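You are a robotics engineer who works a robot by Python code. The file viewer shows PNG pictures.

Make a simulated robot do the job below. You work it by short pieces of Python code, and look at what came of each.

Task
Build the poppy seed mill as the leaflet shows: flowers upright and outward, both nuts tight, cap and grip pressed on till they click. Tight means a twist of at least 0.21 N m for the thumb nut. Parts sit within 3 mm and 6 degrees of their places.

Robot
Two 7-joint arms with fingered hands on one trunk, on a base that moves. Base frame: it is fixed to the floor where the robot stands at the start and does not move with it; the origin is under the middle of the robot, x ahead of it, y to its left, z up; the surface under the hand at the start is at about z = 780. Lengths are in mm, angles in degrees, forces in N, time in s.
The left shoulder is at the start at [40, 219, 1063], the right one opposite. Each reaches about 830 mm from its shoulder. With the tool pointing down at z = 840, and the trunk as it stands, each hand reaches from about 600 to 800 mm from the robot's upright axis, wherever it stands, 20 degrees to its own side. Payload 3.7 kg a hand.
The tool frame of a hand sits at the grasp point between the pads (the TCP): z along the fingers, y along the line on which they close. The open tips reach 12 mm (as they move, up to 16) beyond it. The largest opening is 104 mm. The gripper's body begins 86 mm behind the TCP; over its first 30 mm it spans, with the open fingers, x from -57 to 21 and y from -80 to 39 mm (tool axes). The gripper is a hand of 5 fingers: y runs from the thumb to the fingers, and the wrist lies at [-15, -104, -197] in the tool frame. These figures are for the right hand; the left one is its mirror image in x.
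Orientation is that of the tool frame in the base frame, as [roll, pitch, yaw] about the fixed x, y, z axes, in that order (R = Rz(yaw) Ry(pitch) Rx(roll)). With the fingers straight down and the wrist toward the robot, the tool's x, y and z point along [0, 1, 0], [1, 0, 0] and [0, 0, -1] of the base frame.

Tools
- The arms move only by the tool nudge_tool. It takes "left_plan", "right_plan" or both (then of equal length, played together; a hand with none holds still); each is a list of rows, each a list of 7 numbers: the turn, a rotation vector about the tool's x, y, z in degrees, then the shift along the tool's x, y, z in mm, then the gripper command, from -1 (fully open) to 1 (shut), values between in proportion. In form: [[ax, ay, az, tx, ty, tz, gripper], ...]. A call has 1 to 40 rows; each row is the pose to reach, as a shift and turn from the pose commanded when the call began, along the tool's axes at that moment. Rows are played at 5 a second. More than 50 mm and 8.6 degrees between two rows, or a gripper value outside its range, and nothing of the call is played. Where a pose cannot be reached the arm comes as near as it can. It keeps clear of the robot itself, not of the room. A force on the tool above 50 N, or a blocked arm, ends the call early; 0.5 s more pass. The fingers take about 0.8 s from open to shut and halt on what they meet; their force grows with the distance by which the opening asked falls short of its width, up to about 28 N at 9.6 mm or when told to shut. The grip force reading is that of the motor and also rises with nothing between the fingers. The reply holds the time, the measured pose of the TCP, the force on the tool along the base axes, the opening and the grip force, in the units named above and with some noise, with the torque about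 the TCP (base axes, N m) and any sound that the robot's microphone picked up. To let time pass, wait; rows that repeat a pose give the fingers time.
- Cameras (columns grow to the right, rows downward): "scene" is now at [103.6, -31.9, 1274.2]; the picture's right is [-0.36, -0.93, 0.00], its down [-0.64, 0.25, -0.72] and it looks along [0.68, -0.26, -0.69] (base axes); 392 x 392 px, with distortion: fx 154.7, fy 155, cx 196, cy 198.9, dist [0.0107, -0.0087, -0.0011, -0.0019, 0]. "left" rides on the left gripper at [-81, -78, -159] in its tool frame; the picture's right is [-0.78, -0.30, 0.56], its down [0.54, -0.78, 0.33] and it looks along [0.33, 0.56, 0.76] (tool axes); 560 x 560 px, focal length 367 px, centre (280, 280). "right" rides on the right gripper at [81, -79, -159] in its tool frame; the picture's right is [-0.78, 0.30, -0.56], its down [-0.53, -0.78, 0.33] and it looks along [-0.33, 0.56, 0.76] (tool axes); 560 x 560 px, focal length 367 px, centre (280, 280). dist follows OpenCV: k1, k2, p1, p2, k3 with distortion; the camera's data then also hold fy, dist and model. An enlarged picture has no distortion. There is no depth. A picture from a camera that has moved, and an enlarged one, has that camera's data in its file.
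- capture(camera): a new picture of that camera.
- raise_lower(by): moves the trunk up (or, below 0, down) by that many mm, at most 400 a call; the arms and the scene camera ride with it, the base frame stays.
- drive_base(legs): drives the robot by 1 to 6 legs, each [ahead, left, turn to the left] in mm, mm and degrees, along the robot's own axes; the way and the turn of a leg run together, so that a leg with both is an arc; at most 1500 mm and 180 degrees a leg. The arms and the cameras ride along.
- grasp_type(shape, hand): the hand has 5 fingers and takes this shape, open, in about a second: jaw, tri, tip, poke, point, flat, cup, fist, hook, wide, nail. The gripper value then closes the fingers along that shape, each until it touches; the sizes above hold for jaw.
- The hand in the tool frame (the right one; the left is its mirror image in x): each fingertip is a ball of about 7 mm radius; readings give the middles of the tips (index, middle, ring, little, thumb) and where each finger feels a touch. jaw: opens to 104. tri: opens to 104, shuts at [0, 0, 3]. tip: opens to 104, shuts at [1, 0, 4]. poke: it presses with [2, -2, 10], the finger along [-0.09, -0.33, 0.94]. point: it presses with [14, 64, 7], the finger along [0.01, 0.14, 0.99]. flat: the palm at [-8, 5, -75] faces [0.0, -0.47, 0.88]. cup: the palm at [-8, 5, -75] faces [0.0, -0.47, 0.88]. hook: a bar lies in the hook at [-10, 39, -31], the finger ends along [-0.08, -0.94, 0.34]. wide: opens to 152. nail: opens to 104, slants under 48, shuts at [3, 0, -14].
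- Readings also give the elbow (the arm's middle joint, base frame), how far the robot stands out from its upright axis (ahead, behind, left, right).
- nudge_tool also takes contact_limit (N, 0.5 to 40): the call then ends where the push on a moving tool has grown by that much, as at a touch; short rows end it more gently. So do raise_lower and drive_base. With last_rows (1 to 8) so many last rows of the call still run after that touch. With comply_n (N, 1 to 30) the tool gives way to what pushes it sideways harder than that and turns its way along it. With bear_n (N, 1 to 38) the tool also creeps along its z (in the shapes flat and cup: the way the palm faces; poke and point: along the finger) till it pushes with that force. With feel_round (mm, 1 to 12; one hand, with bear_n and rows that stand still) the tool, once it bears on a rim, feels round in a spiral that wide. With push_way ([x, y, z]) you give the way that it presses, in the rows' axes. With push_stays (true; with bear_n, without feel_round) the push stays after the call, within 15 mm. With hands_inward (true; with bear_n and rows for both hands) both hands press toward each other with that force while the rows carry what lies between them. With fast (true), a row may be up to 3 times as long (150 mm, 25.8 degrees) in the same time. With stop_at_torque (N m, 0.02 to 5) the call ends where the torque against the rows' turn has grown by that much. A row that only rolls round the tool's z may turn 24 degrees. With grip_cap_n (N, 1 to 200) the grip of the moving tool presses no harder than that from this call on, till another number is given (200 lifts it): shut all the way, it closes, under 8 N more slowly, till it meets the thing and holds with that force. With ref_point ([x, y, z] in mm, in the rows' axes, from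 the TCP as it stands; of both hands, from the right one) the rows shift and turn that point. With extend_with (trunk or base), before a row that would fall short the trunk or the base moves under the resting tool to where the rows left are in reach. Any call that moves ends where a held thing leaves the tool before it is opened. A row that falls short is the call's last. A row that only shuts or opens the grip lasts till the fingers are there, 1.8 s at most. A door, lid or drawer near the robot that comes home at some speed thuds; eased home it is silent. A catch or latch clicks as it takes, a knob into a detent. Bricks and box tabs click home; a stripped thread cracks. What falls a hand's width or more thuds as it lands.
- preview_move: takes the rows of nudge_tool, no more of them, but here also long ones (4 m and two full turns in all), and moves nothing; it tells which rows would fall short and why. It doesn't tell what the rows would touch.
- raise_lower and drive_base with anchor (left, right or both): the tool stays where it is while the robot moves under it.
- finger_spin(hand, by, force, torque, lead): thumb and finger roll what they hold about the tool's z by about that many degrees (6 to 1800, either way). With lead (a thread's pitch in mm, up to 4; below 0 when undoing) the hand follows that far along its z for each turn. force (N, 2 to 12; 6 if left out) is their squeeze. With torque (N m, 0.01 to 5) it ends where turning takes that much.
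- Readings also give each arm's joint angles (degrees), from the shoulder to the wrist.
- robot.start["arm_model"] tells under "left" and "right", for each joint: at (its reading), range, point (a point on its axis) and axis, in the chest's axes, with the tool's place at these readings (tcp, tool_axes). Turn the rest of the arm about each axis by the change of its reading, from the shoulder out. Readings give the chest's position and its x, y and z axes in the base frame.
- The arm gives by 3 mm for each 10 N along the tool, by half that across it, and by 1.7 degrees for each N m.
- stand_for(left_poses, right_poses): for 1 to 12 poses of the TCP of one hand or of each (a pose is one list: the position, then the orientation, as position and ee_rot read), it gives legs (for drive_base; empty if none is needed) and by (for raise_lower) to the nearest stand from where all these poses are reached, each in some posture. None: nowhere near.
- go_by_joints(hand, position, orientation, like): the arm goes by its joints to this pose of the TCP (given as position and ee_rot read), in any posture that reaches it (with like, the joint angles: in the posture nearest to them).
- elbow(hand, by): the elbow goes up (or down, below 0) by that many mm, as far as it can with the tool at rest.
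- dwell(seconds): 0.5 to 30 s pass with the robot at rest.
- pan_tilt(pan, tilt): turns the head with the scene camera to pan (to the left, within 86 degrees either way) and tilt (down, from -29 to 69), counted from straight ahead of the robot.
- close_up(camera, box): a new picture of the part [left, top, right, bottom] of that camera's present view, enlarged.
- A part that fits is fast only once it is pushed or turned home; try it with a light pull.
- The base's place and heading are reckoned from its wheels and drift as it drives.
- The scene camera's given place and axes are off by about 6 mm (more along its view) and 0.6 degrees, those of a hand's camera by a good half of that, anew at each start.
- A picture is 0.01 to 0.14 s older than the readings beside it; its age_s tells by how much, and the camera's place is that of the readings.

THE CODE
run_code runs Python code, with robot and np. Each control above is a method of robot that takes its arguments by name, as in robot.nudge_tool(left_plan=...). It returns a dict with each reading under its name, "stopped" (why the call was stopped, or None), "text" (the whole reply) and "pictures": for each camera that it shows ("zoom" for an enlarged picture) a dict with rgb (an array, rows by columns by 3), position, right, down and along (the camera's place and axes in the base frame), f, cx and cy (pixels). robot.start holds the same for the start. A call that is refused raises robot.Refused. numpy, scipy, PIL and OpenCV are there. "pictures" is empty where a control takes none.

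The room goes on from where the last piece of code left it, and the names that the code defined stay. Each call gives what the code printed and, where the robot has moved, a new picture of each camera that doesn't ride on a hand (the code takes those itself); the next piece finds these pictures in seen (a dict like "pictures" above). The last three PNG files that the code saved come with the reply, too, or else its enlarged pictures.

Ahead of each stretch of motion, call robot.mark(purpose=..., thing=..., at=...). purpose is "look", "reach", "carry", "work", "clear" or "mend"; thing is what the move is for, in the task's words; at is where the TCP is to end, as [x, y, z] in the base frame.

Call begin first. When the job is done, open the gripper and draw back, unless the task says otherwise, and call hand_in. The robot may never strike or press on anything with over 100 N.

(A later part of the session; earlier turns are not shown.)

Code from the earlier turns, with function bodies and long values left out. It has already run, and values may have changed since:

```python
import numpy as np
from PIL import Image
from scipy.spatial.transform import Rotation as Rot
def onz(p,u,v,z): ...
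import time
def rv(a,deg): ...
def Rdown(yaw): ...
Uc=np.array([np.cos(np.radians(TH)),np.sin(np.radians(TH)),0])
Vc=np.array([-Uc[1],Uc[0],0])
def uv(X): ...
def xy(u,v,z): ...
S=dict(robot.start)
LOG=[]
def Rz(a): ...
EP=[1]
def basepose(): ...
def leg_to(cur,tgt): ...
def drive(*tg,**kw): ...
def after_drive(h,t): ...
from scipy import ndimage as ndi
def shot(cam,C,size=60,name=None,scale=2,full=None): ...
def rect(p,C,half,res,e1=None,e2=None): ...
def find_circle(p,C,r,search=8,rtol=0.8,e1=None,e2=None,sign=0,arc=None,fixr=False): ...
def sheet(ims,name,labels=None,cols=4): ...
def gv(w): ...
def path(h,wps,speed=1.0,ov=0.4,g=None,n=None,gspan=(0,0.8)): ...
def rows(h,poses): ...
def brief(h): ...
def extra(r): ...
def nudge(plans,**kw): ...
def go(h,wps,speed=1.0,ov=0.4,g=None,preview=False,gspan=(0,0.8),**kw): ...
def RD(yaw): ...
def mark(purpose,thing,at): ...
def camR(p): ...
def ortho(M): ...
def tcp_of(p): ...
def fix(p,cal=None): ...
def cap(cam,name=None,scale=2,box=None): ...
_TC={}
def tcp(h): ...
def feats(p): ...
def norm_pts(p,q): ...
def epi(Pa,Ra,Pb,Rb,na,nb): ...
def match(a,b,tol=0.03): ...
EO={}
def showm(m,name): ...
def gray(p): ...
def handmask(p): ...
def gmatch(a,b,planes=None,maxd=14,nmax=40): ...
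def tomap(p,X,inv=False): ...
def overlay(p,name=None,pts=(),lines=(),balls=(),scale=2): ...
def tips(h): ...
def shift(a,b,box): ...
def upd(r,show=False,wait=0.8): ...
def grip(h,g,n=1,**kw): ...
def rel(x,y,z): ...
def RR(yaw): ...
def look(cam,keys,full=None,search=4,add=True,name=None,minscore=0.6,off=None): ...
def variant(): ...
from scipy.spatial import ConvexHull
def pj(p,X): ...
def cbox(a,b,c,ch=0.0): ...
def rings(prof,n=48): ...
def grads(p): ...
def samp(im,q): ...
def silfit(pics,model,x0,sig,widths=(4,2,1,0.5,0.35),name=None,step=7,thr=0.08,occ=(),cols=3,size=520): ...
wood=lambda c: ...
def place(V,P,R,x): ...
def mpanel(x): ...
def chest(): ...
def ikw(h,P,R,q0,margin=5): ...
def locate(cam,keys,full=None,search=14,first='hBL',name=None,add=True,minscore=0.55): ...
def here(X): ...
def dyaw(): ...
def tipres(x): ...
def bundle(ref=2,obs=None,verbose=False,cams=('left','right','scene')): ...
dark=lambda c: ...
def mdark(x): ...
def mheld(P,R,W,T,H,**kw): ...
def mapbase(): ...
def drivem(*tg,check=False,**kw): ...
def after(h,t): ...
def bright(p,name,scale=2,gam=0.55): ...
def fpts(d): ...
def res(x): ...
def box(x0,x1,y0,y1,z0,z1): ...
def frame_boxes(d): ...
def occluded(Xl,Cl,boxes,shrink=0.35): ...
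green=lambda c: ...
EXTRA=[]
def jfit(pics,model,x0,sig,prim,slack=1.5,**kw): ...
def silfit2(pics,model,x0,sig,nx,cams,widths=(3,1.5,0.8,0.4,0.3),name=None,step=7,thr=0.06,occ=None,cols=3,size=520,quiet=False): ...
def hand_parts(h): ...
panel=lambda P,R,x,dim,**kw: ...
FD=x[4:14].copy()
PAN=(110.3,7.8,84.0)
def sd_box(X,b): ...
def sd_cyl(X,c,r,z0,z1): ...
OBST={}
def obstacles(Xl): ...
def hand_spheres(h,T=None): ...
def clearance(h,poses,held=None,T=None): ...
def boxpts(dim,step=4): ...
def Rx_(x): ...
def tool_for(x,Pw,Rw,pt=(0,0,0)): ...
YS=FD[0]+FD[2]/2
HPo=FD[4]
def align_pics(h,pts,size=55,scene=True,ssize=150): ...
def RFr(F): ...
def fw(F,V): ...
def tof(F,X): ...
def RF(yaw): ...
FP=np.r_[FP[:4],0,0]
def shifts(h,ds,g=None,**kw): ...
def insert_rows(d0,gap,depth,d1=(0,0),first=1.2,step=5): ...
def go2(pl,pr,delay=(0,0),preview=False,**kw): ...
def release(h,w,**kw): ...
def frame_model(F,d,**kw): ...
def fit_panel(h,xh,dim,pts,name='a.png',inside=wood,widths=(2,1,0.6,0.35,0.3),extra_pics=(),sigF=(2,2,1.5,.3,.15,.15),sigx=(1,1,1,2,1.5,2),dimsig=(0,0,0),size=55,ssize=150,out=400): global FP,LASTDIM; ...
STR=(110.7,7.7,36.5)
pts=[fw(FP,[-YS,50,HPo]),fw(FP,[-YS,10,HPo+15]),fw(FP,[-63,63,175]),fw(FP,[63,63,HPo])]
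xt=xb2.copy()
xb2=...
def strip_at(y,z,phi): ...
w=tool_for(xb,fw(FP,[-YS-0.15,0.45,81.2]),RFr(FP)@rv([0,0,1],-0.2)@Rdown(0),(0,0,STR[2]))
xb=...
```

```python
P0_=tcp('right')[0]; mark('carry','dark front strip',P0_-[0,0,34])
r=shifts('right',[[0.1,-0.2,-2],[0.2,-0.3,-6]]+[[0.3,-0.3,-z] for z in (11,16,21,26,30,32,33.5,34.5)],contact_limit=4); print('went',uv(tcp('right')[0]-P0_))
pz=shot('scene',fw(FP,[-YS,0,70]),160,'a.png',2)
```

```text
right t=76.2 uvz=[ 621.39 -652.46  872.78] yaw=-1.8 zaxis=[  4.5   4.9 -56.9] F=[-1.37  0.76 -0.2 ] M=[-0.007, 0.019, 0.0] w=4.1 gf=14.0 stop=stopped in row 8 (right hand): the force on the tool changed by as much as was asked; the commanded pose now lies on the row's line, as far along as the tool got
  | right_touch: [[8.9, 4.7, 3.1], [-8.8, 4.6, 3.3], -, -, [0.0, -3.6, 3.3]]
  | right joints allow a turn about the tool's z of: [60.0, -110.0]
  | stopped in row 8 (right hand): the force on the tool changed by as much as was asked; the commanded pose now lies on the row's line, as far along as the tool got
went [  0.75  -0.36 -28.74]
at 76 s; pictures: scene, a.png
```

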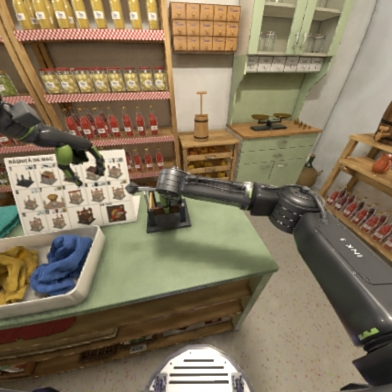

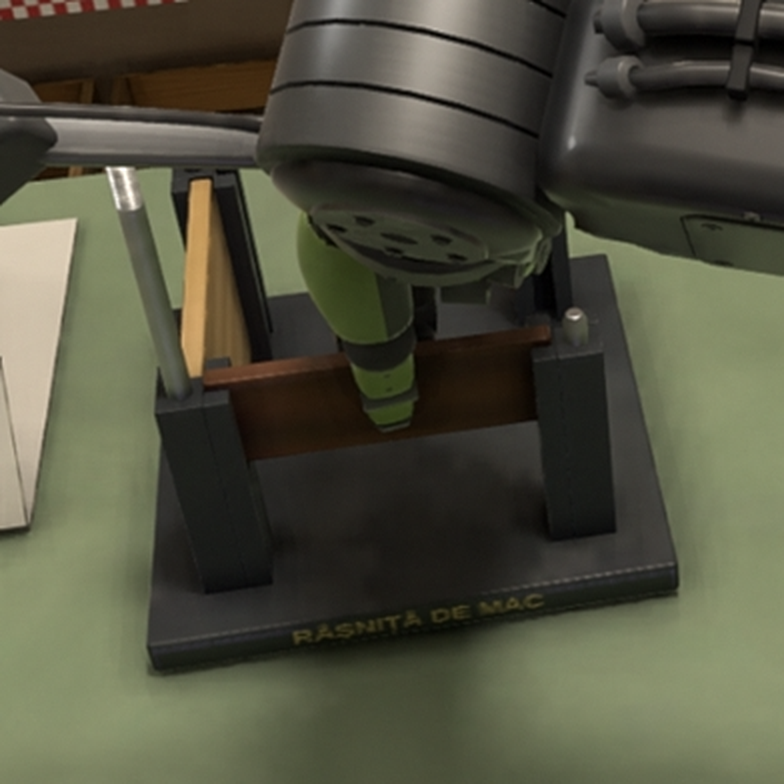

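```python
pts=[fw(FP,[-YS,50,HPo]),fw(FP,[-YS,10,HPo-10]),fw(FP,[63,63,HPo])]
xb=fit_panel('right',xb,STR,pts,size=55,inside=None,sigF=(2,2,2,.3,.2,.2),sigx=(1,1,1,2,2,2),widths=(2.5,1.5,1,.6,.35,.3),out=500); print(S['right_touch'])
```

```text
fit n=1048 med=0.39 x [ 683.28 -652.42  794.7     0.5     0.15   -0.13    0.01    1.93  -11.06    3.82   -5.45   -1.63  110.7     7.7    36.5 ] off [array([-2.41,  1.36,  0.56])] 
   sd [0.03 0.01 0.03 0.01 0.01 0.01 0.06 0.14 0.25 0.08 0.12 0.08 0.   0.   0.  ]
bottom ends [-61.04 -56.24  53.44] [-59.98  54.45  52.27] top ends [-61.37 -55.85  89.94] [-60.32  54.84  88.77]
[[8.9, 4.7, 3.1], [-8.8, 4.6, 3.3], None, None, [0.0, -3.6, 3.3]]
at 76 s; pictures: a.png
```

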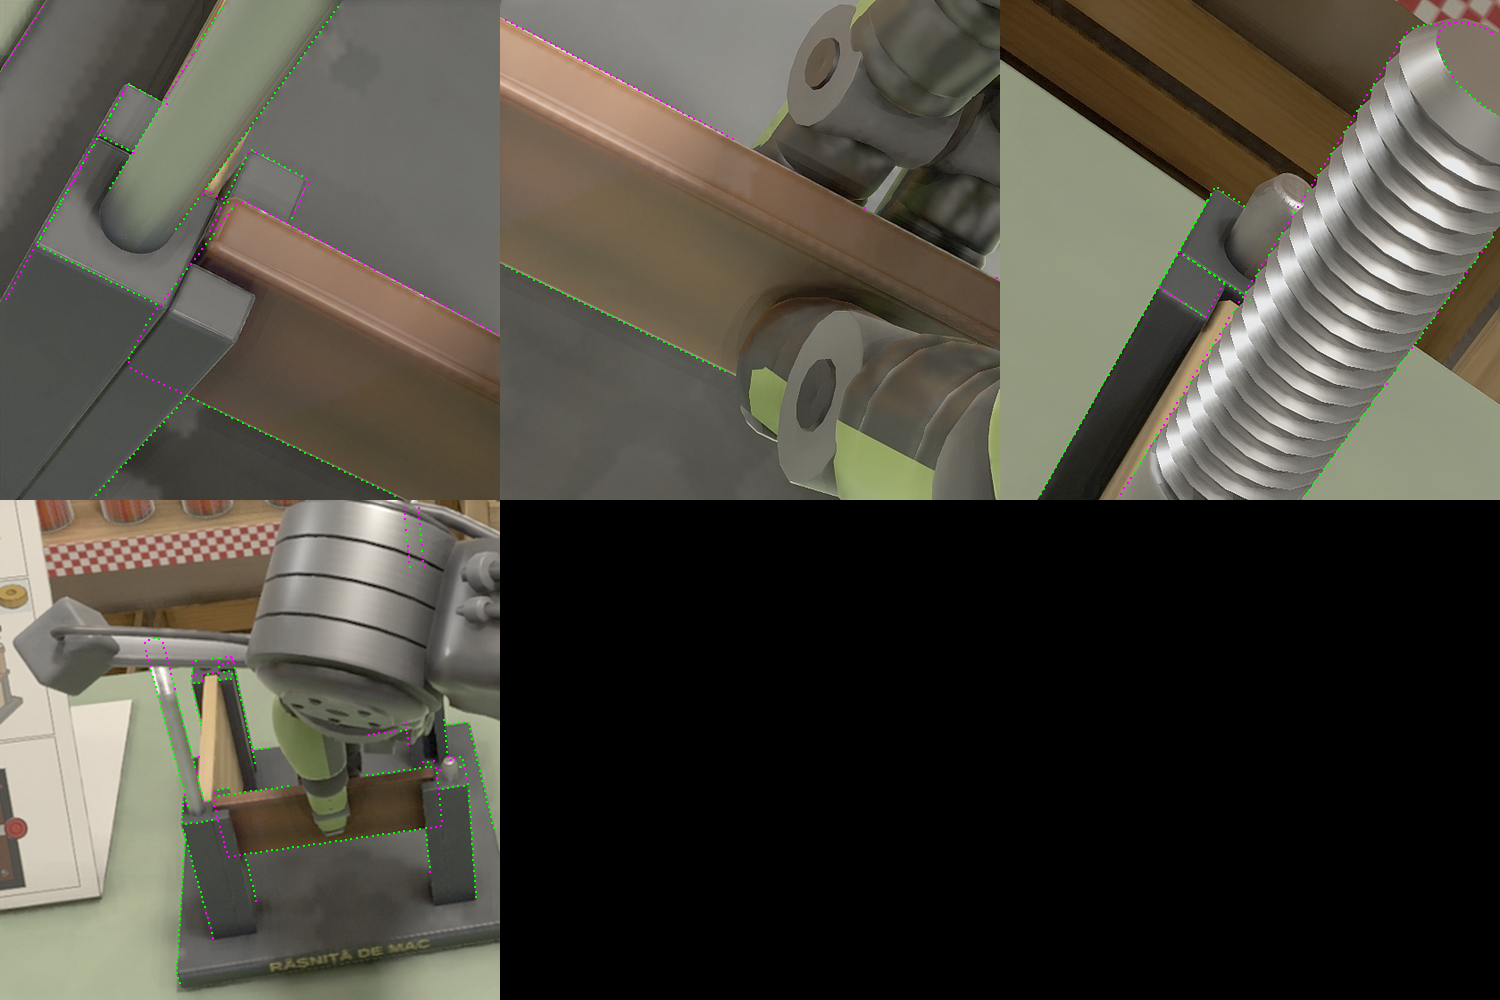

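```python
P0_=tcp('right')[0]; mark('work','dark front strip',P0_-[0,0,5])
r=shifts('right',[[0.3,0.2,-z] for z in (1,2.2,3.4,4.6,5.8,6.8)],contact_limit=7); print('went',uv(tcp('right')[0]-P0_))
xb=fit_panel('right',xb,STR,pts,size=55,inside=None,sigF=(2,2,2,.3,.2,.2),sigx=(1,1,1,2,2,2),widths=(2.5,1.5,1,.6,.35,.3),out=400)
```

```text
right t=77.9 uvz=[ 623.39 -651.87  870.11] yaw=-1.9 zaxis=[  4.6   5.1 -56.9] F=[-3.46 -1.87  2.2 ] M=[0.004, 0.045, -0.03] w=4.2 gf=14.4 stop=None
  | right_touch: [[8.9, 4.3, 2.8], [-9.2, 5.0, 3.8], -, -, [0.1, -3.9, 2.7]]
  | right joints allow a turn about the tool's z of: [60.0, -110.0]
went [ 2.01  0.59 -2.67]
fit n=1060 med=0.45 x [ 685.97 -652.33  794.31    0.51    0.23   -0.73   -0.25    2.16  -10.46    4.31   -6.64   -1.05  110.7     7.7    36.5 ] off [array([-4.84,  1.34,  1.29])] 
   sd [0.03 0.01 0.03 0.01 0.01 0.01 0.06 0.15 0.26 0.09 0.11 0.07 0.   0.   0.  ]
bottom ends [-62.8  -56.63  52.27] [-60.41  54.    48.99] top ends [-62.45 -55.55  88.75] [-60.06  55.08  85.47]
at 78 s; pictures: scene, a.png
```

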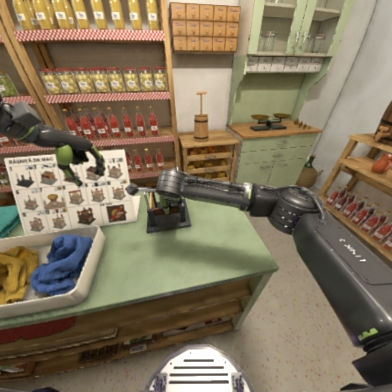

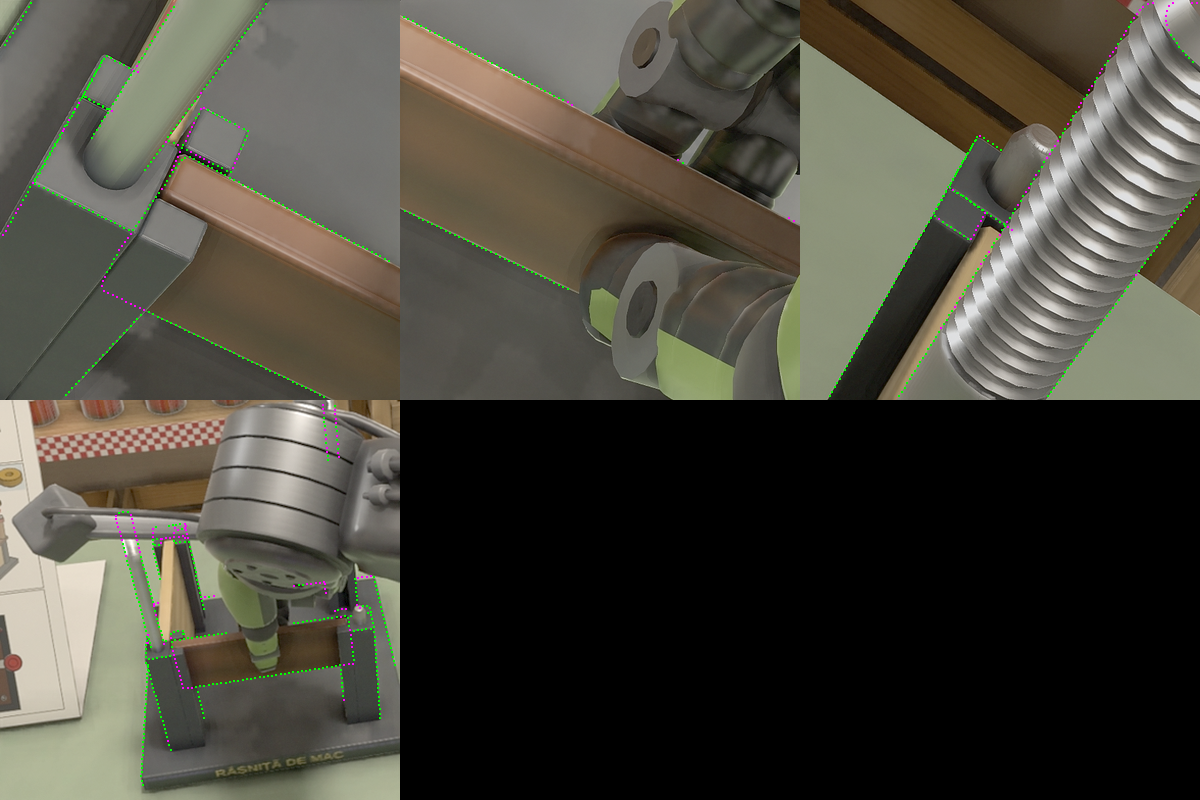

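```python
release('right',30,thing='dark front strip')
P,R=tcp('right')
wp=[(P+[0,0,140],R,0.8,0.35),(rel(520,-200,1050),RR(65))]
clearance('right',path('right',wp)); mark('clear','dark front strip',wp[-1][0])
go('right',wp,g=gv(44))
def fit_frame(prim,pts,extra=lambda F:[],x0=(),sig=(),size=60,sigF=(3,3,2,.5,.15,.15),widths=(3,2,1,.6,.35,.3),name='a.png',out=400,more=(),ssize=240,d=None,**kw):
    global FP
    pics=(align_pics(prim,pts,size,scene=False) if prim!='scene' else [])+[shot('scene',fw(FP,[0,0,85]),ssize)]+list(more); HP=hand_parts(prim) if prim!='scene' else []
    x=jfit(pics,lambda x:frame_model(x[:6],FD,**kw)+(extra(x) if len(x)>6 else [])+HP,np.r_[FP[:4],0,0,x0],np.r_[sigF,sig],prim,name=name,widths=widths,size=out)
    FP=x[:6].copy(); return x[6:]
pz=shot('scene',fw(FP,[-YS,0,70]),160); bright(pz,'a.png',3,0.7)
```

```text
right t=79.8 uvz=[ 623.34 -651.85  869.81] yaw=-1.9 zaxis=[  4.6   5.1 -56.9] F=[-0.05  0.41  0.4 ] M=[0.017, -0.015, -0.03] w=31.4 gf=0.1 stop=None
  | left_mean force: [-0.09, -0.1, -0.06]
  | right_mean force: [-0.48, -0.21, 0.4]
  | right joints allow a turn about the tool's z of: [60.0, -110.0]
clearance {('hand', 'posts'): (19.5, 1)}
right t=84.4 uvz=[ 530.54 -964.99 1047.22] yaw=54.2 zaxis=[  0.1  -0.2 -57.3] F=[-0.49 -0.94  0.  ] M=[-0.013, 0.006, 0.01] w=43.7 gf=0.1 stop=None
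  | right joints allow a turn about the tool's z of: [180.0, -50.0]
at 84 s; pictures: scene, a.png
```

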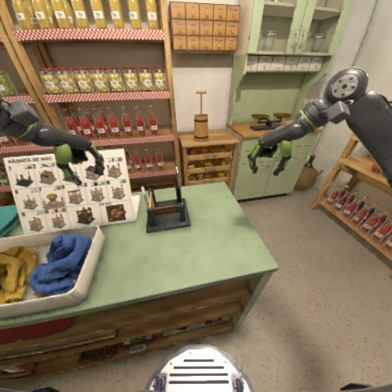

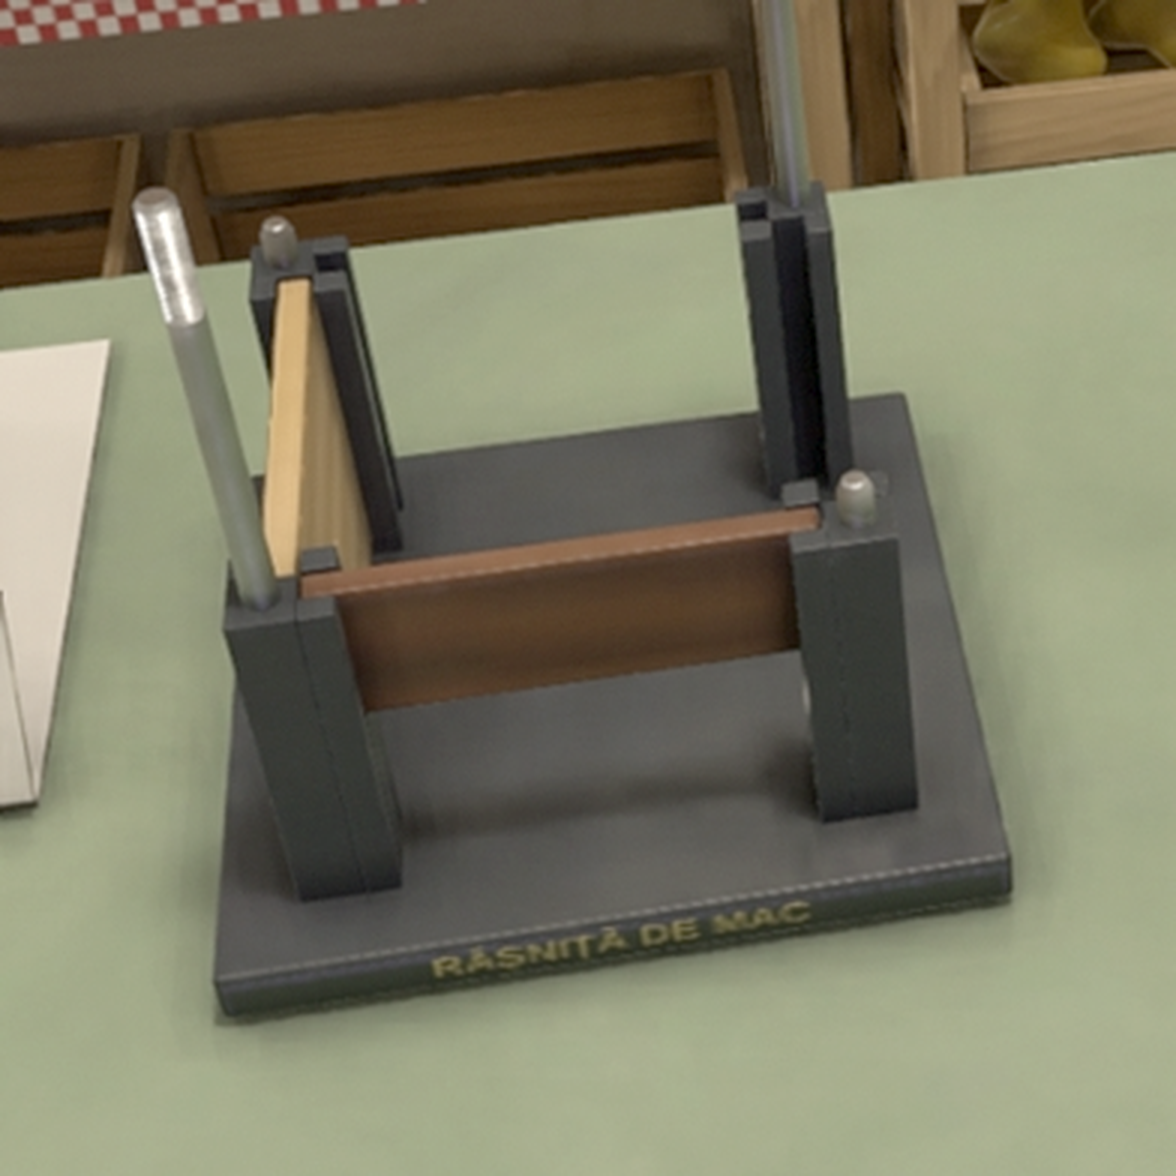

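```python
EXTRA[:]=[box(-55.2,55.2,56.2,64,0,84),box(-64,-56.2,-55.3,55.3,48.3,84.8)]
fit_frame('scene',[],name=None); 
sc=cap('scene'); e1=tof(FP,onz(sc,277.5,269.5,781))[0]; e2=tof(FP,onz(sc,2,318,781))[0]; print('counter edge in frame coords',e1,e2)
FMAP=np.array([365-(e1[0]+e2[0])/2,-681.,0.1]); print(FMAP)
def set_eo_frame():
    a=np.radians(FMAP[2]-FP[3]); R=Rot.from_rotvec([0,0,a]).as_matrix(); t=xy(FMAP[0],FMAP[1],0)-R@xy(FP[0],FP[1],0); EO[EP[0]]=np.array([t[0],t[1],a]); print('base on map',mapbase())
def frame_from_map():
    global FP
    X=uv(here(xy(FMAP[0],FMAP[1],0))); FP=np.array([X[0],X[1],794.8,FMAP[2]+dyaw(),0,0])
set_eo_frame()
tg=[mapbase()[0]+2,FMAP[1]+135,13]; drivem(tg,check=True)
Image.new('RGB',(8,8)).save('a.png')
```

```text
fit n=476 med=0.35 x [ 681.58 -651.08  794.84    0.29    0.01   -0.  ] off [] 
   sd [0.26 0.04 0.2  0.03 0.03 0.04]
counter edge in frame coords [-326.23 -330.99  -13.75] [-302.72  450.69  -13.93]
[ 679.47 -681.      0.1 ]
base on map [  57.6  -698.68  -11.04]
legs [[4.6, 153.8, 24.0]] umax 67
at 84 s; pictures: a.png
```

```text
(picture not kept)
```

```python
tg=[50,FMAP[1]+135,13]; mark('reach','flower panel',after('right',tg)); drivem(tg)
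frame_from_map()
def find_frame(name=None,ssize=330,**kw):
    """coarse search for the frame in the scene camera, then fine fit"""
    global FP
    frame_from_map(); p=shot('scene',fw(FP,[0,0,70]),ssize); gx,gy,col=grads(p); gm=np.sqrt((gx**2+gy**2).sum(2)); gm=np.minimum(gm,np.percentile(gm,97))
    blk=(col.max(2)<75)&(col.max(2)-col.min(2)<16); grn=green(col); B,Tb=FD[5],FD[6]
    t=np.linspace(-B+3,B-3,30); ins=[];outs=[]
    for s in (1,-1):
        ins+=[[a,s*(B-2.5),0] for a in t[:22]]; outs+=[[a,s*(B+3),0 if s*tof(FP,p['position'])[0,1]<B else -Tb] for a in t[:22]]
    ins+=[[-B,a,-Tb/2+2] for a in t]+[[-B+3,a,0] for a in t]; outs+=[[-B-3,a,-Tb] for a in t]
    ins+=[[B-3,s*(B-4),0] for s in (1,-1)]*4; outs+=[[B+4,s*(B-4),0] for s in (1,-1)]*4
    best=(-1,)
    def look_(m,X):
        q=pj(p,X); return ndi.map_coordinates(m,[q[:,1]-.5,q[:,0]-.5],order=1,mode='constant').mean()
    bm=ndi.gaussian_filter(blk.astype(float),1); gm=ndi.gaussian_filter(grn.astype(float),1)
    for dy in (-2,-1,0,1,2):
        for du in np.arange(-50,51,2.):
            for dv in np.arange(-70,71,2.):
                F=FP+[du,dv,0,dy,0,0]
                if du==-50 and dv==-70: A=fw(F,ins)-xy(du,dv,0); Bq=fw(F,outs)-xy(du,dv,0)
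                o=xy(du,dv,0); sc=look_(bm,A+o)+look_(gm,Bq+o)
                if sc>best[0]: best=(sc,F)
    print('coarse',best[0],best[1]-FP); FP=best[1]
    fit_frame('scene',[],sigF=(3,3,0.5,1,.1,.1),widths=(5,3,2,1,.6),name=name,out=520,**kw); set_eo_frame()
t0=time.time(); find_frame('a.png'); print(time.time()-t0)
```

```text
legs [[-5.0, 153.9, 24.0]] umax 62
-> [  53.12 -545.55   13.36] t 86.4 stopped None
coarse 1.7108603233531774 [-6.  2.  0. -2.  0.  0.]
fit n=382 med=0.55 x [ 682.7  -650.82  794.35   -0.58    0.1    -0.18] off [] 
   sd [0.37 0.13 0.27 0.03 0.03 0.04]
base on map [  50.01 -555.38   14.23]
11.895216464996338
at 86 s; pictures: scene, a.png
```

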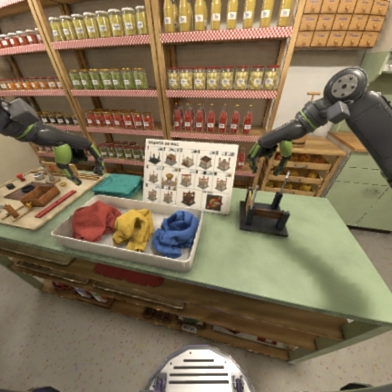

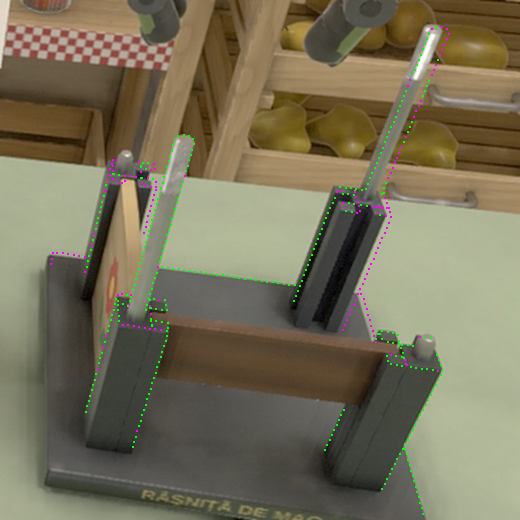

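```python
def model_samples(p,M,step=5):
    XS=[];NS=[];W=p['rgb'].shape[0]
    for m in M:
        V=m['V']
        if m.get('nofit') or p['cam'] in m.get('skip',()) or ((V-p['position'])@p['along']).min()<15: continue
        q=pj(p,V); kind=m.get('kind','hull'); idx=ConvexHull(q).vertices if kind=='hull' else np.arange(len(V))
        a,b=(idx,np.roll(idx,-1)) if kind!='line' else (idx[:-1],idx[1:])
        ln=np.linalg.norm(q[b]-q[a],axis=1); cum=np.r_[0,np.cumsum(ln)]; s=np.arange(step/2,cum[-1],step)
        if len(s)==0: continue
        k=np.searchsorted(cum,s)-1; lam=((s-cum[k])/ln[k])[:,None]; X=V[a[k]]*(1-lam)+V[b[k]]*lam; t=(q[b[k]]-q[a[k]])/ln[k][:,None]
        keep=m['ok'](X,p) if 'ok' in m else np.ones(len(X),bool)
        XS.append(X[keep]); NS.append(np.c_[t[:,1],-t[:,0]][keep])
    return np.concatenate(XS),np.concatenate(NS)
def coarse(p,M,C,ru,rv_,yaws,res=1.0,blur=1.5,step=5):
    X,N=model_samples(p,M,step); g=np.sqrt(np.asarray(p['rgb']).astype(np.float32)+4); W=g.shape[0]
    gx=ndi.gaussian_filter(g,(blur,blur,0),order=(0,1,0)); gy=ndi.gaussian_filter(g,(blur,blur,0),order=(1,0,0)); an=np.arange(12)*np.pi/12
    maps=np.stack([np.tanh(np.maximum(0,np.linalg.norm(gx*np.cos(a)+gy*np.sin(a),axis=2)-np.linalg.norm(gx*np.sin(a)-gy*np.cos(a),axis=2))/0.25) for a in an]); maps=np.pad(maps,((0,0),(1,1),(1,1)),constant_values=maps.mean())
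    bi=np.round(np.arctan2(N[:,1],N[:,0])/(np.pi/12)).astype(int)%12; dvs=np.arange(-rv_,rv_+.01,res); best=(-1,)
    for y in yaws:
        Xy=(X-C)@Rz(y).T+C
        for du in np.arange(-ru,ru+.01,res):
            Y=(Xy+du*Uc)[None]+dvs[:,None,None]*Vc; q=pj(p,Y.reshape(-1,3)).reshape(len(dvs),-1,2); q=np.clip(np.floor(q).astype(int)+1,0,W+1)
            sc=maps[bi[None],q[...,1],q[...,0]].mean(1); k=sc.argmax()
            if sc[k]>best[0]: best=(float(sc[k]),du,dvs[k],y)
    return best
def find_frame(name=None,ssize=340,more=None,rng=(40,60),**kw):
    global FP
    frame_from_map(); p=shot('scene',fw(FP,[0,0,80]),ssize)
    for ru,rv_,ys,res in ((rng[0],rng[1],np.arange(-3,3.1,1),2.0),(4,3,np.arange(-1,1.1,.25),0.5)):
        b=coarse(p,frame_model(FP,FD,**kw)+(more(FP) if more else []),xy(*FP[:3]),ru,rv_,ys,res,blur=2 if res>1 else 1); FP=FP+[b[1],b[2],0,b[3],0,0]; print('coarse',np.round(b,2))
    x=jfit([shot('scene',fw(FP,[0,0,80]),280)],lambda x:frame_model(x[:6],FD,**kw)+(more(x) if more else []),FP,(2,2,0.5,.5,.1,.1),'scene',name=name,widths=(2,1.2,.8),size=460); FP=x; set_eo_frame()
EO[EP[0]]=EO[EP[0]-1].copy()
t0=time.time(); find_frame('a.png'); print(time.time()-t0)
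```

```text
coarse [0.77 0.   2.   0.  ]
coarse [ 0.87 -0.5   0.    0.5 ]
fit n=468 med=0.37 x [ 681.87 -649.15  794.67    0.62    0.01   -0.06] off [] 
   sd [0.28 0.09 0.21 0.02 0.03 0.04]
base on map [  53.6  -543.89   13.03]
7.458431243896484
at 86 s; pictures: a.png
```

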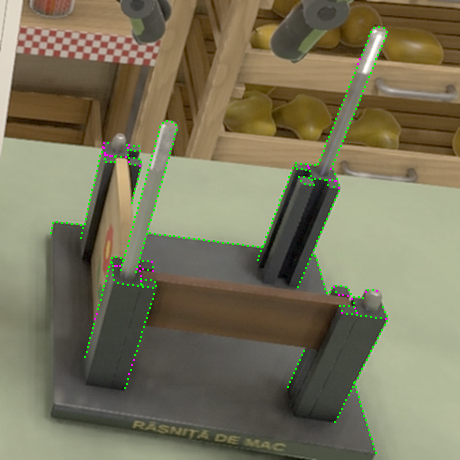

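```python
OBST['strip']=lambda X:sd_box(X,box(-64,-56.2,-55.3,55.3,48.3,84.8))
Pg=fw(FP,[-8,YS,84-13]); Rg=RF(90)
wp=[(Pg+[0,0,150]+RFr(FP)@[8,-10,0],Rg,0.9,0.35),(Pg+[0,0,32],Rg,0.6)]
clearance('right',path('right',wp+[(Pg,Rg)])); go('right',wp+[(Pg,Rg)],preview=True)
mark('reach','flower panel',Pg); go('right',wp)
def set_parts(F):
    return [dict(V=fw(F,cbox(*(b[1]-b[0]),0.8)+(b[0]+b[1])/2),ok=lambda X,p,F=F,b=b:~occluded(tof(F,X),tof(F,p['position'])[0],frame_boxes(FD)+[e for e in EXTRA if e is not b]),w=0.4) for b in EXTRA]
fit_frame('right',[fw(FP,[-60,60,HPo]),fw(FP,[60,60,HPo]),fw(FP,[-63,63,175]),fw(FP,[-63,-63,HPo])],ssize=260); print(tof(FP,tcp('right')[0]))
```

```text
clearance {('hand', 'rodFL'): (27.2, 11), ('hand', 'posts'): (22.5, 12), ('hand', 'strip'): (38.4, 12)}
12 every row is in reach
right fingertips at the last pose, as now bent (base frame): [[418.0, -764.0, 862.0], [435.0, -770.0, 862.0], [437.0, -809.0, 921.0], [448.0, -814.0, 928.0], [406.0, -821.0, 863.0]]
right t=88.9 uvz=[ 673.24 -591.25  898.9 ] yaw=90.6 zaxis=[ -0.    0.  -57.3] F=[-0.67 -0.48 -0.5 ] M=[0.009, 0.004, 0.0] w=43.8 gf=0.1 stop=None
  | right joints allow a turn about the tool's z of: [200.0, -30.0]
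fit n=955 med=0.48 x [ 684.01 -647.46  795.99    0.61    0.13    0.2 ] off [array([-2.22, -1.7 , -0.99])] 
   sd [0.03 0.03 0.04 0.02 0.02 0.01]
[[-10.23  56.37 102.75]]
at 89 s; pictures: scene, a.png
```

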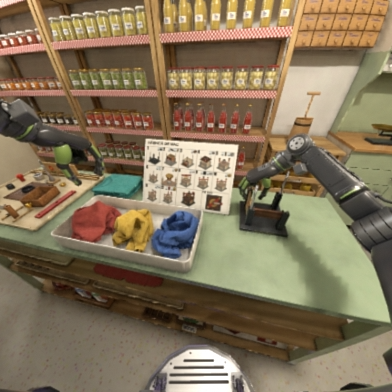

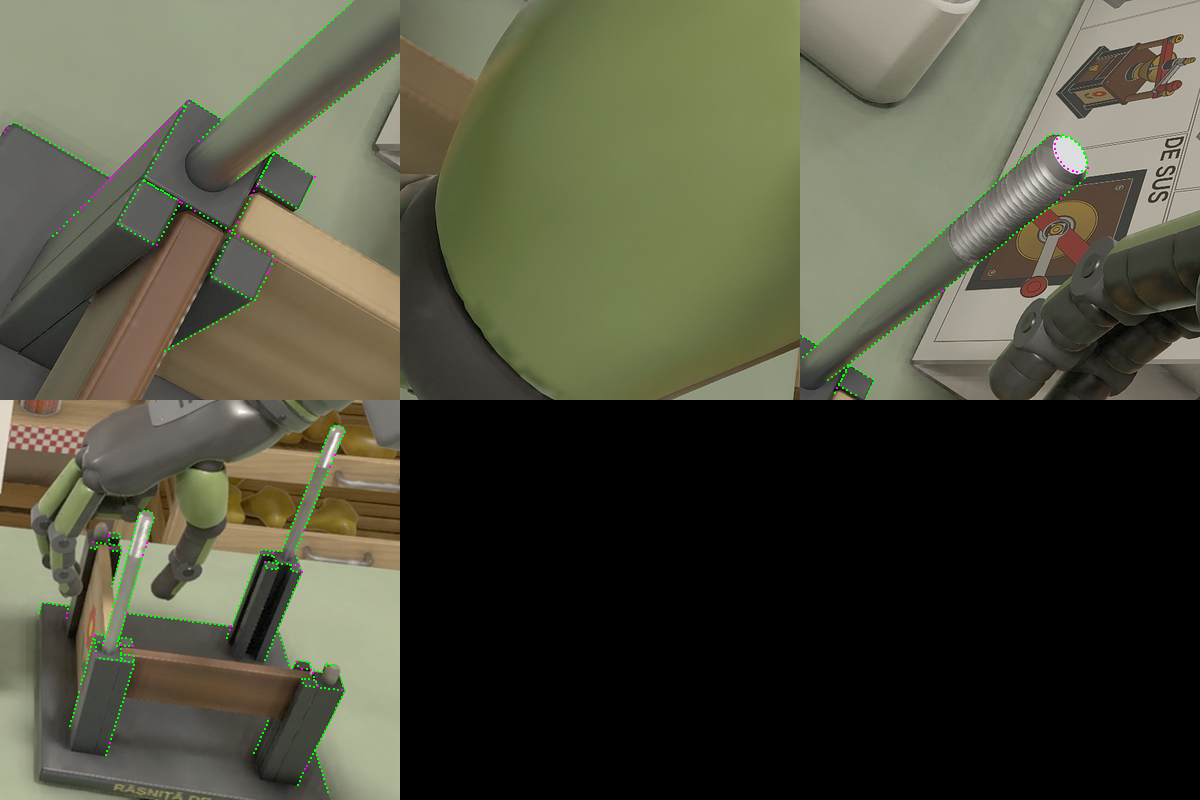

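```python
P,R=tcp('right'); Pg=P+RFr(FP)@np.array([1.5,2.3,-31.5])
go('right',[(Pg,RF(90))],speed=0.6,g=gv(24))
grip('right',1,grip_cap_n=22); print(S['right_touch'])
xc=np.array([-8.5,1,-13,0,0,0.])
held=place(boxpts(PAN)+[0,0,PAN[2]/2],np.zeros(3),np.eye(3),xc)
P,R=tcp('right')
wa=tool_for(xc,fw(FP,[32,32,112]),RF(45),(0,0,PAN[2])); wb=tool_for(xc,fw(FP,[YS,5,HPo+17]),RF(0),(0,0,PAN[2]))
def arc_wps():
    out=[(P+[0,0,112],R,0.45,0.15)]
    return out+[(wa[0],wa[1],0.7,0.5),(wb[0],wb[1],0.6)]
ps=path('right',arc_wps()); print(len(ps)); clearance('right',ps[10:],held)
print([np.round(tof(FP,place(np.array([[0,0,84.]]),p[0],p[1],xc))[0],0).tolist() for p in ps])
wf=tool_for(xc,fw(FP,[YS,0,0]),RF(0),(0,0,PAN[2])); clearance('right',path('right',[wb,wf])[-3:],None); go('right',arc_wps()+[wf],preview=True)
Image.new('RGB',(8,8)).save('a.png')
```

```text
right t=89.9 uvz=[ 676.28 -587.87  865.53] yaw=90.7 zaxis=[  0.   -0.1 -57.3] F=[-0.51 -0.63  0.1 ] M=[-0.002, -0.022, 0.01] w=27.3 gf=4.8 stop=None
  | right joints allow a turn about the tool's z of: [200.0, -30.0]
right t=91.6 uvz=[ 676.09 -587.89  865.58] yaw=90.7 zaxis=[  0.   -0.  -57.3] F=[ 0.01  0.54 -0.9 ] M=[0.029, -0.021, 0.03] w=2.7 gf=22.0 stop=None
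  | left_mean force: [-0.07, -0.12, 0.1]
  | right_mean force: [0.23, 0.35, 0.02]
  | right_touch: [[8.2, 2.8, 3.8], [-8.1, 3.2, 4.6], -, -, [0.1, -4.9, 1.2]]
  | right joints allow a turn about the tool's z of: [200.0, -30.0]
  tips [[7.8, 7.7, 3.8], [-7.9, 6.8, 3.9], [-25.2, -6.6, -61.3], [-36.0, -7.3, -67.4], [0.4, -9.7, 2.0]]
[[8.2, 2.8, 3.8], [-8.1, 3.2, 4.6], None, None, [0.1, -4.9, 1.2]]
29
clearance {('hand', 'rodFL'): (33.0, 1), ('hand', 'posts'): (30.7, 1), ('hand', 'strip'): (39.7, 1), ('part', 'rodFL'): (9.5, 1), ('part', 'posts'): (-3.1, 1), ('part', 'base'): (26.4, 1), ('part', 'strip'): (6.4, 1), ('part', 'rodBR'): (9.1, 19), ('hand', 'rodBR'): (34.0, 19)}
[[2.0, 60.0, 1.0], [2.0, 60.0, 10.0], [1.0, 60.0, 23.0], [1.0, 61.0, 40.0], [1.0, 61.0, 58.0], [2.0, 60.0, 76.0], [3.0, 59.0, 92.0], [5.0, 57.0, 103.0], [8.0, 54.0, 110.0], [11.0, 51.0, 111.0], [15.0, 48.0, 111.0], [18.0, 45.0, 111.0], [22.0, 42.0, 111.0], [25.0, 39.0, 112.0], [29.0, 35.0, 111.0], [32.0, 32.0, 111.0], [35.0, 29.0, 111.0], [38.0, 26.0, 110.0], [41.0, 23.0, 109.0], [44.0, 21.0, 108.0], [46.0, 18.0, 107.0], [49.0, 15.0, 106.0], [52.0, 13.0, 105.0], [54.0, 11.0, 104.0], [56.0, 9.0, 103.0], [58.0, 7.0, 103.0], [59.0, 6.0, 102.0], [60.0, 5.0, 102.0], [60.0, 5.0, 102.0]]
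clearance {('hand', 'rodBR'): (7.7, 3), ('hand', 'posts'): (8.0, 1)}
31 every row is in reach
right fingertips at the last pose, as now bent (base frame): [[472.0, -858.0, 863.0], [466.0, -873.0, 863.0], [447.0, -885.0, 928.0], [444.0, -895.0, 934.0], [453.0, -860.0, 865.0]]
at 92 s; pictures: scene, a.png
```

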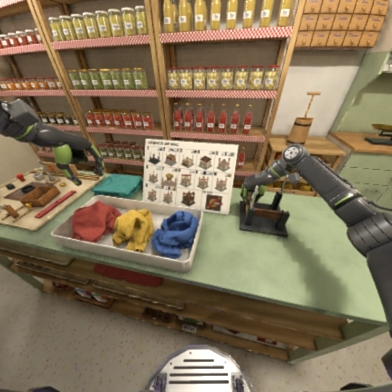

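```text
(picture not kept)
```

```python
wp=[(P+[0,0,113],R,0.45),(wa[0],wa[1],0.8,0.15),(wb[0],wb[1],0.8,0.5)]
ps=path('right',wp); print(len(ps)); print([np.round(tof(FP,place(np.array([[0,0,84.]]),p[0],p[1],xc))[0],0).tolist() for p in ps[5:12]])
_t=tcp; 
def clearance_from(h,ps,held):
    _TCb=_TC[h]; _TC[h]=(len(LOG),(ps[0][0],ps[0][1])); r=clearance(h,ps[1:],held); _TC[h]=_TCb; return r
clearance_from('right',ps[7:],held)
mark('carry','rear flower panel',wf[0])
go('right',wp)
EXTRA[:]=[box(-64,-56.2,-55.3,55.3,48.3,84.8)]
pts=[fw(FP,[YS,55,HPo+5]),fw(FP,[YS,-55,HPo+5]),fw(FP,[YS,50,HPo+90]),fw(FP,[-60,60,HPo]),fw(FP,[YS,0,HPo+15])]
xc=fit_panel('right',xc,PAN,pts,size=60,sigF=(3,3,2,.4,.2,.2),sigx=(2,1.5,1.5,4,2,3),widths=(4,2.5,1.5,1,.6,.35,.3),ssize=260,out=460)
```

```text
26
[[1.0, 61.0, 77.0], [1.0, 61.0, 92.0], [1.0, 61.0, 104.0], [2.0, 60.0, 110.0], [3.0, 59.0, 111.0], [6.0, 57.0, 112.0], [9.0, 54.0, 112.0]]
clearance {('hand', 'rodFL'): (36.6, 1), ('part', 'rodFL'): (5.2, 1), ('part', 'posts'): (6.7, 18), ('part', 'strip'): (20.7, 1), ('part', 'rodBR'): (9.1, 18), ('hand', 'rodBR'): (34.0, 18)}
right t=97.0 uvz=[ 741.09 -632.75  969.64] yaw=0.6 zaxis=[ -0.5   0.2 -57.3] F=[-0.62 -0.35 -0.9 ] M=[-0.024, -0.02, 0.01] w=0.8 gf=21.7 stop=None
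  | right_touch: [[9.0, 3.3, 3.5], [-8.8, 3.2, 4.0], -, -, [-0.7, -5.4, 2.4]]
  | right joints allow a turn about the tool's z of: [80.0, -80.0]
fit n=1005 med=0.36 x [ 682.64 -648.74  795.55    0.49    0.1     0.02   -7.74    2.12  -12.34    3.56    1.48   -0.42  110.3     7.8    84.  ] off [array([-1.79, -0.24, -0.06])] 
   sd [0.02 0.02 0.05 0.01 0.02 0.02 0.04 0.11 0.15 0.06 0.03 0.09 0.   0.   0.  ]
bottom ends [ 55.26 -44.97 101.09] [ 54.41  65.28 104.16] top ends [ 61.21 -47.25 184.85] [ 60.36  63.   187.91]
at 97 s; pictures: scene, a.png
```

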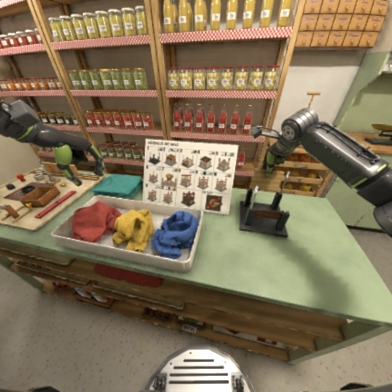

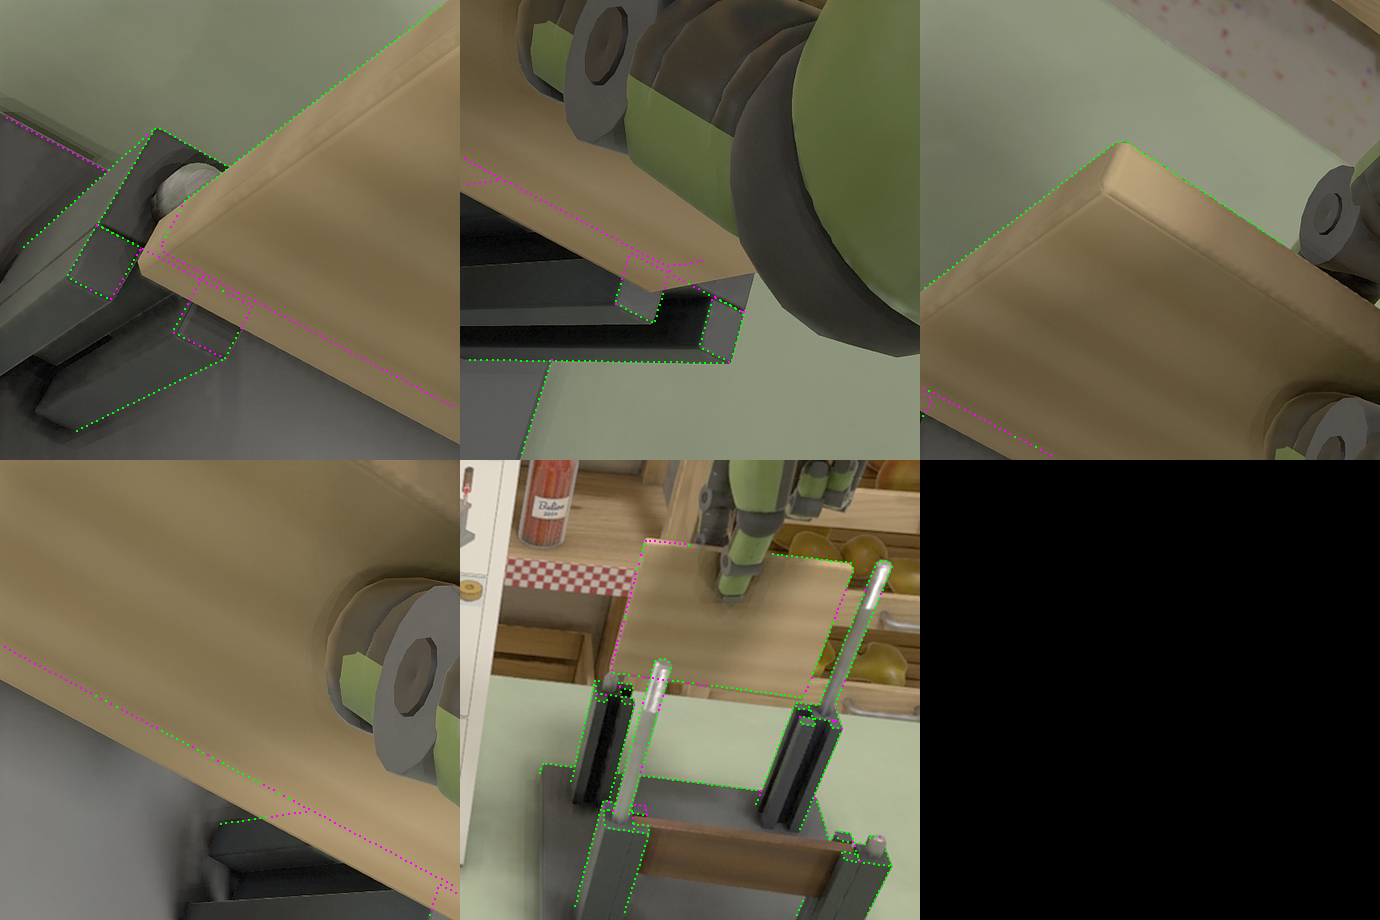

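```python
xt=xc.copy(); xt[3]=6.3; xt[4]=0.5
xc=fit_panel('right',xt,PAN,pts,size=60,sigF=(1,1,1,.4,.2,.2),sigx=(2,1.5,1.5,4,2,3),widths=(3,2,1.5,1,.6,.35,.3),ssize=260,out=400)
```

```text
fit n=1218 med=0.32 x [ 682.65 -648.76  795.52    0.49    0.09    0.02   -7.43    1.29  -13.09    5.94    2.5    -0.36  110.3     7.8    84.  ] off [array([-2.15, -0.1 ,  0.28])] 
   sd [0.02 0.02 0.05 0.01 0.02 0.02 0.02 0.05 0.08 0.02 0.02 0.01 0.   0.   0.  ]
bottom ends [ 50.8  -43.14 101.28] [ 50.24  67.05 106.31] top ends [ 60.23 -46.9  184.66] [ 59.67  63.29 189.69]
at 97 s; pictures: a.png
```

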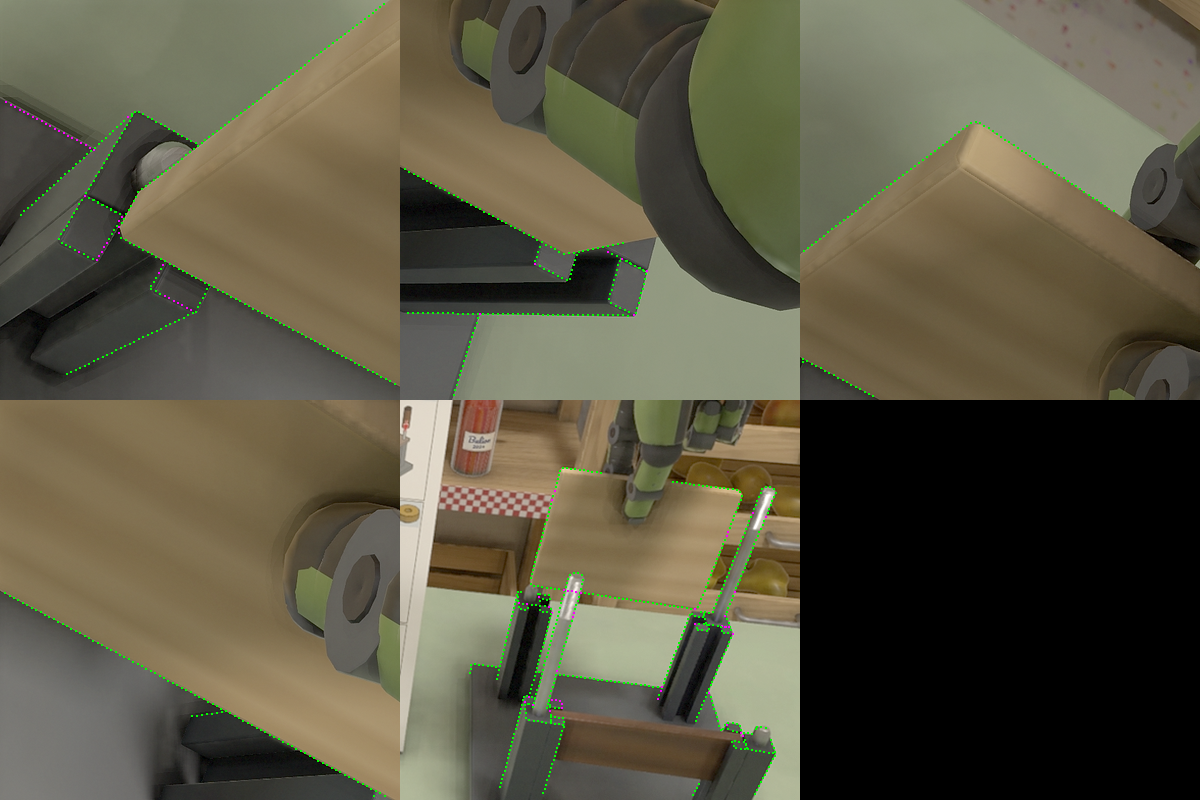

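```python
wf=tool_for(xc,fw(FP,[YS,0,0]),RF(0),(0,0,PAN[2]))
w=tool_for(xc,fw(FP,[YS,0.5,HPo+14]),RF(0),(0,0,PAN[2])); w2=tool_for(xc,fw(FP,[YS,0,HPo+3]),RF(0),(0,0,PAN[2]))
held=place(boxpts(PAN)+[0,0,PAN[2]/2],np.zeros(3),np.eye(3),xc)
wp=[(w[0],w[1],0.5),(w2[0],w2[1],0.3,0.15)]
clearance('right',path('right',wp),held); clearance('right',path('right',wp+[wf]),None)
go('right',wp)
pts=[fw(FP,[YS,55,HPo]),fw(FP,[YS,-55,HPo]),fw(FP,[YS,50,HPo+80]),fw(FP,[-60,60,HPo])]
xc=fit_panel('right',xc,PAN,pts,size=55,sigF=(2,2,2,.4,.2,.2),sigx=(1,1,1,2,2,2),widths=(3,2,1.5,1,.6,.35,.3),ssize=240,out=400)
```

```text
clearance {('hand', 'rodBR'): (22.9, 5), ('part', 'rodBR'): (4.1, 5), ('part', 'posts'): (3.0, 5)}
clearance {('hand', 'rodBR'): (10.7, 7), ('hand', 'posts'): (24.0, 8), ('hand', 'rodFL'): (22.6, 8)}
right t=98.5 uvz=[ 743.8  -641.3   954.72] yaw=0.0 zaxis=[  5.7  -2.3 -57. ] F=[-0.85 -0.01  0.4 ] M=[-0.007, 0.019, 0.0] w=0.8 gf=22.5 stop=None
  | right_touch: [[9.2, 2.7, 2.9], [-9.1, 2.9, 3.8], -, -, [-0.1, -5.4, 3.1]]
  | right joints allow a turn about the tool's z of: [90.0, -90.0]
fit n=1242 med=0.39 x [ 683.64 -649.77  796.49    0.58    0.07    0.03   -7.4     1.23  -13.09    5.91    2.72   -0.88  110.3     7.8    84.  ] off [array([-3.3 ,  0.9 , -0.74])] 
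   sd [0.02 0.01 0.04 0.01 0.01 0.01 0.02 0.05 0.08 0.02 0.02 0.01 0.   0.   0.  ]
bottom ends [ 60.02 -53.66  87.44] [59.61 56.64 87.94] top ends [ 60.21 -54.04 171.44] [ 59.8   56.26 171.94]
at 98 s; pictures: scene, a.png
```

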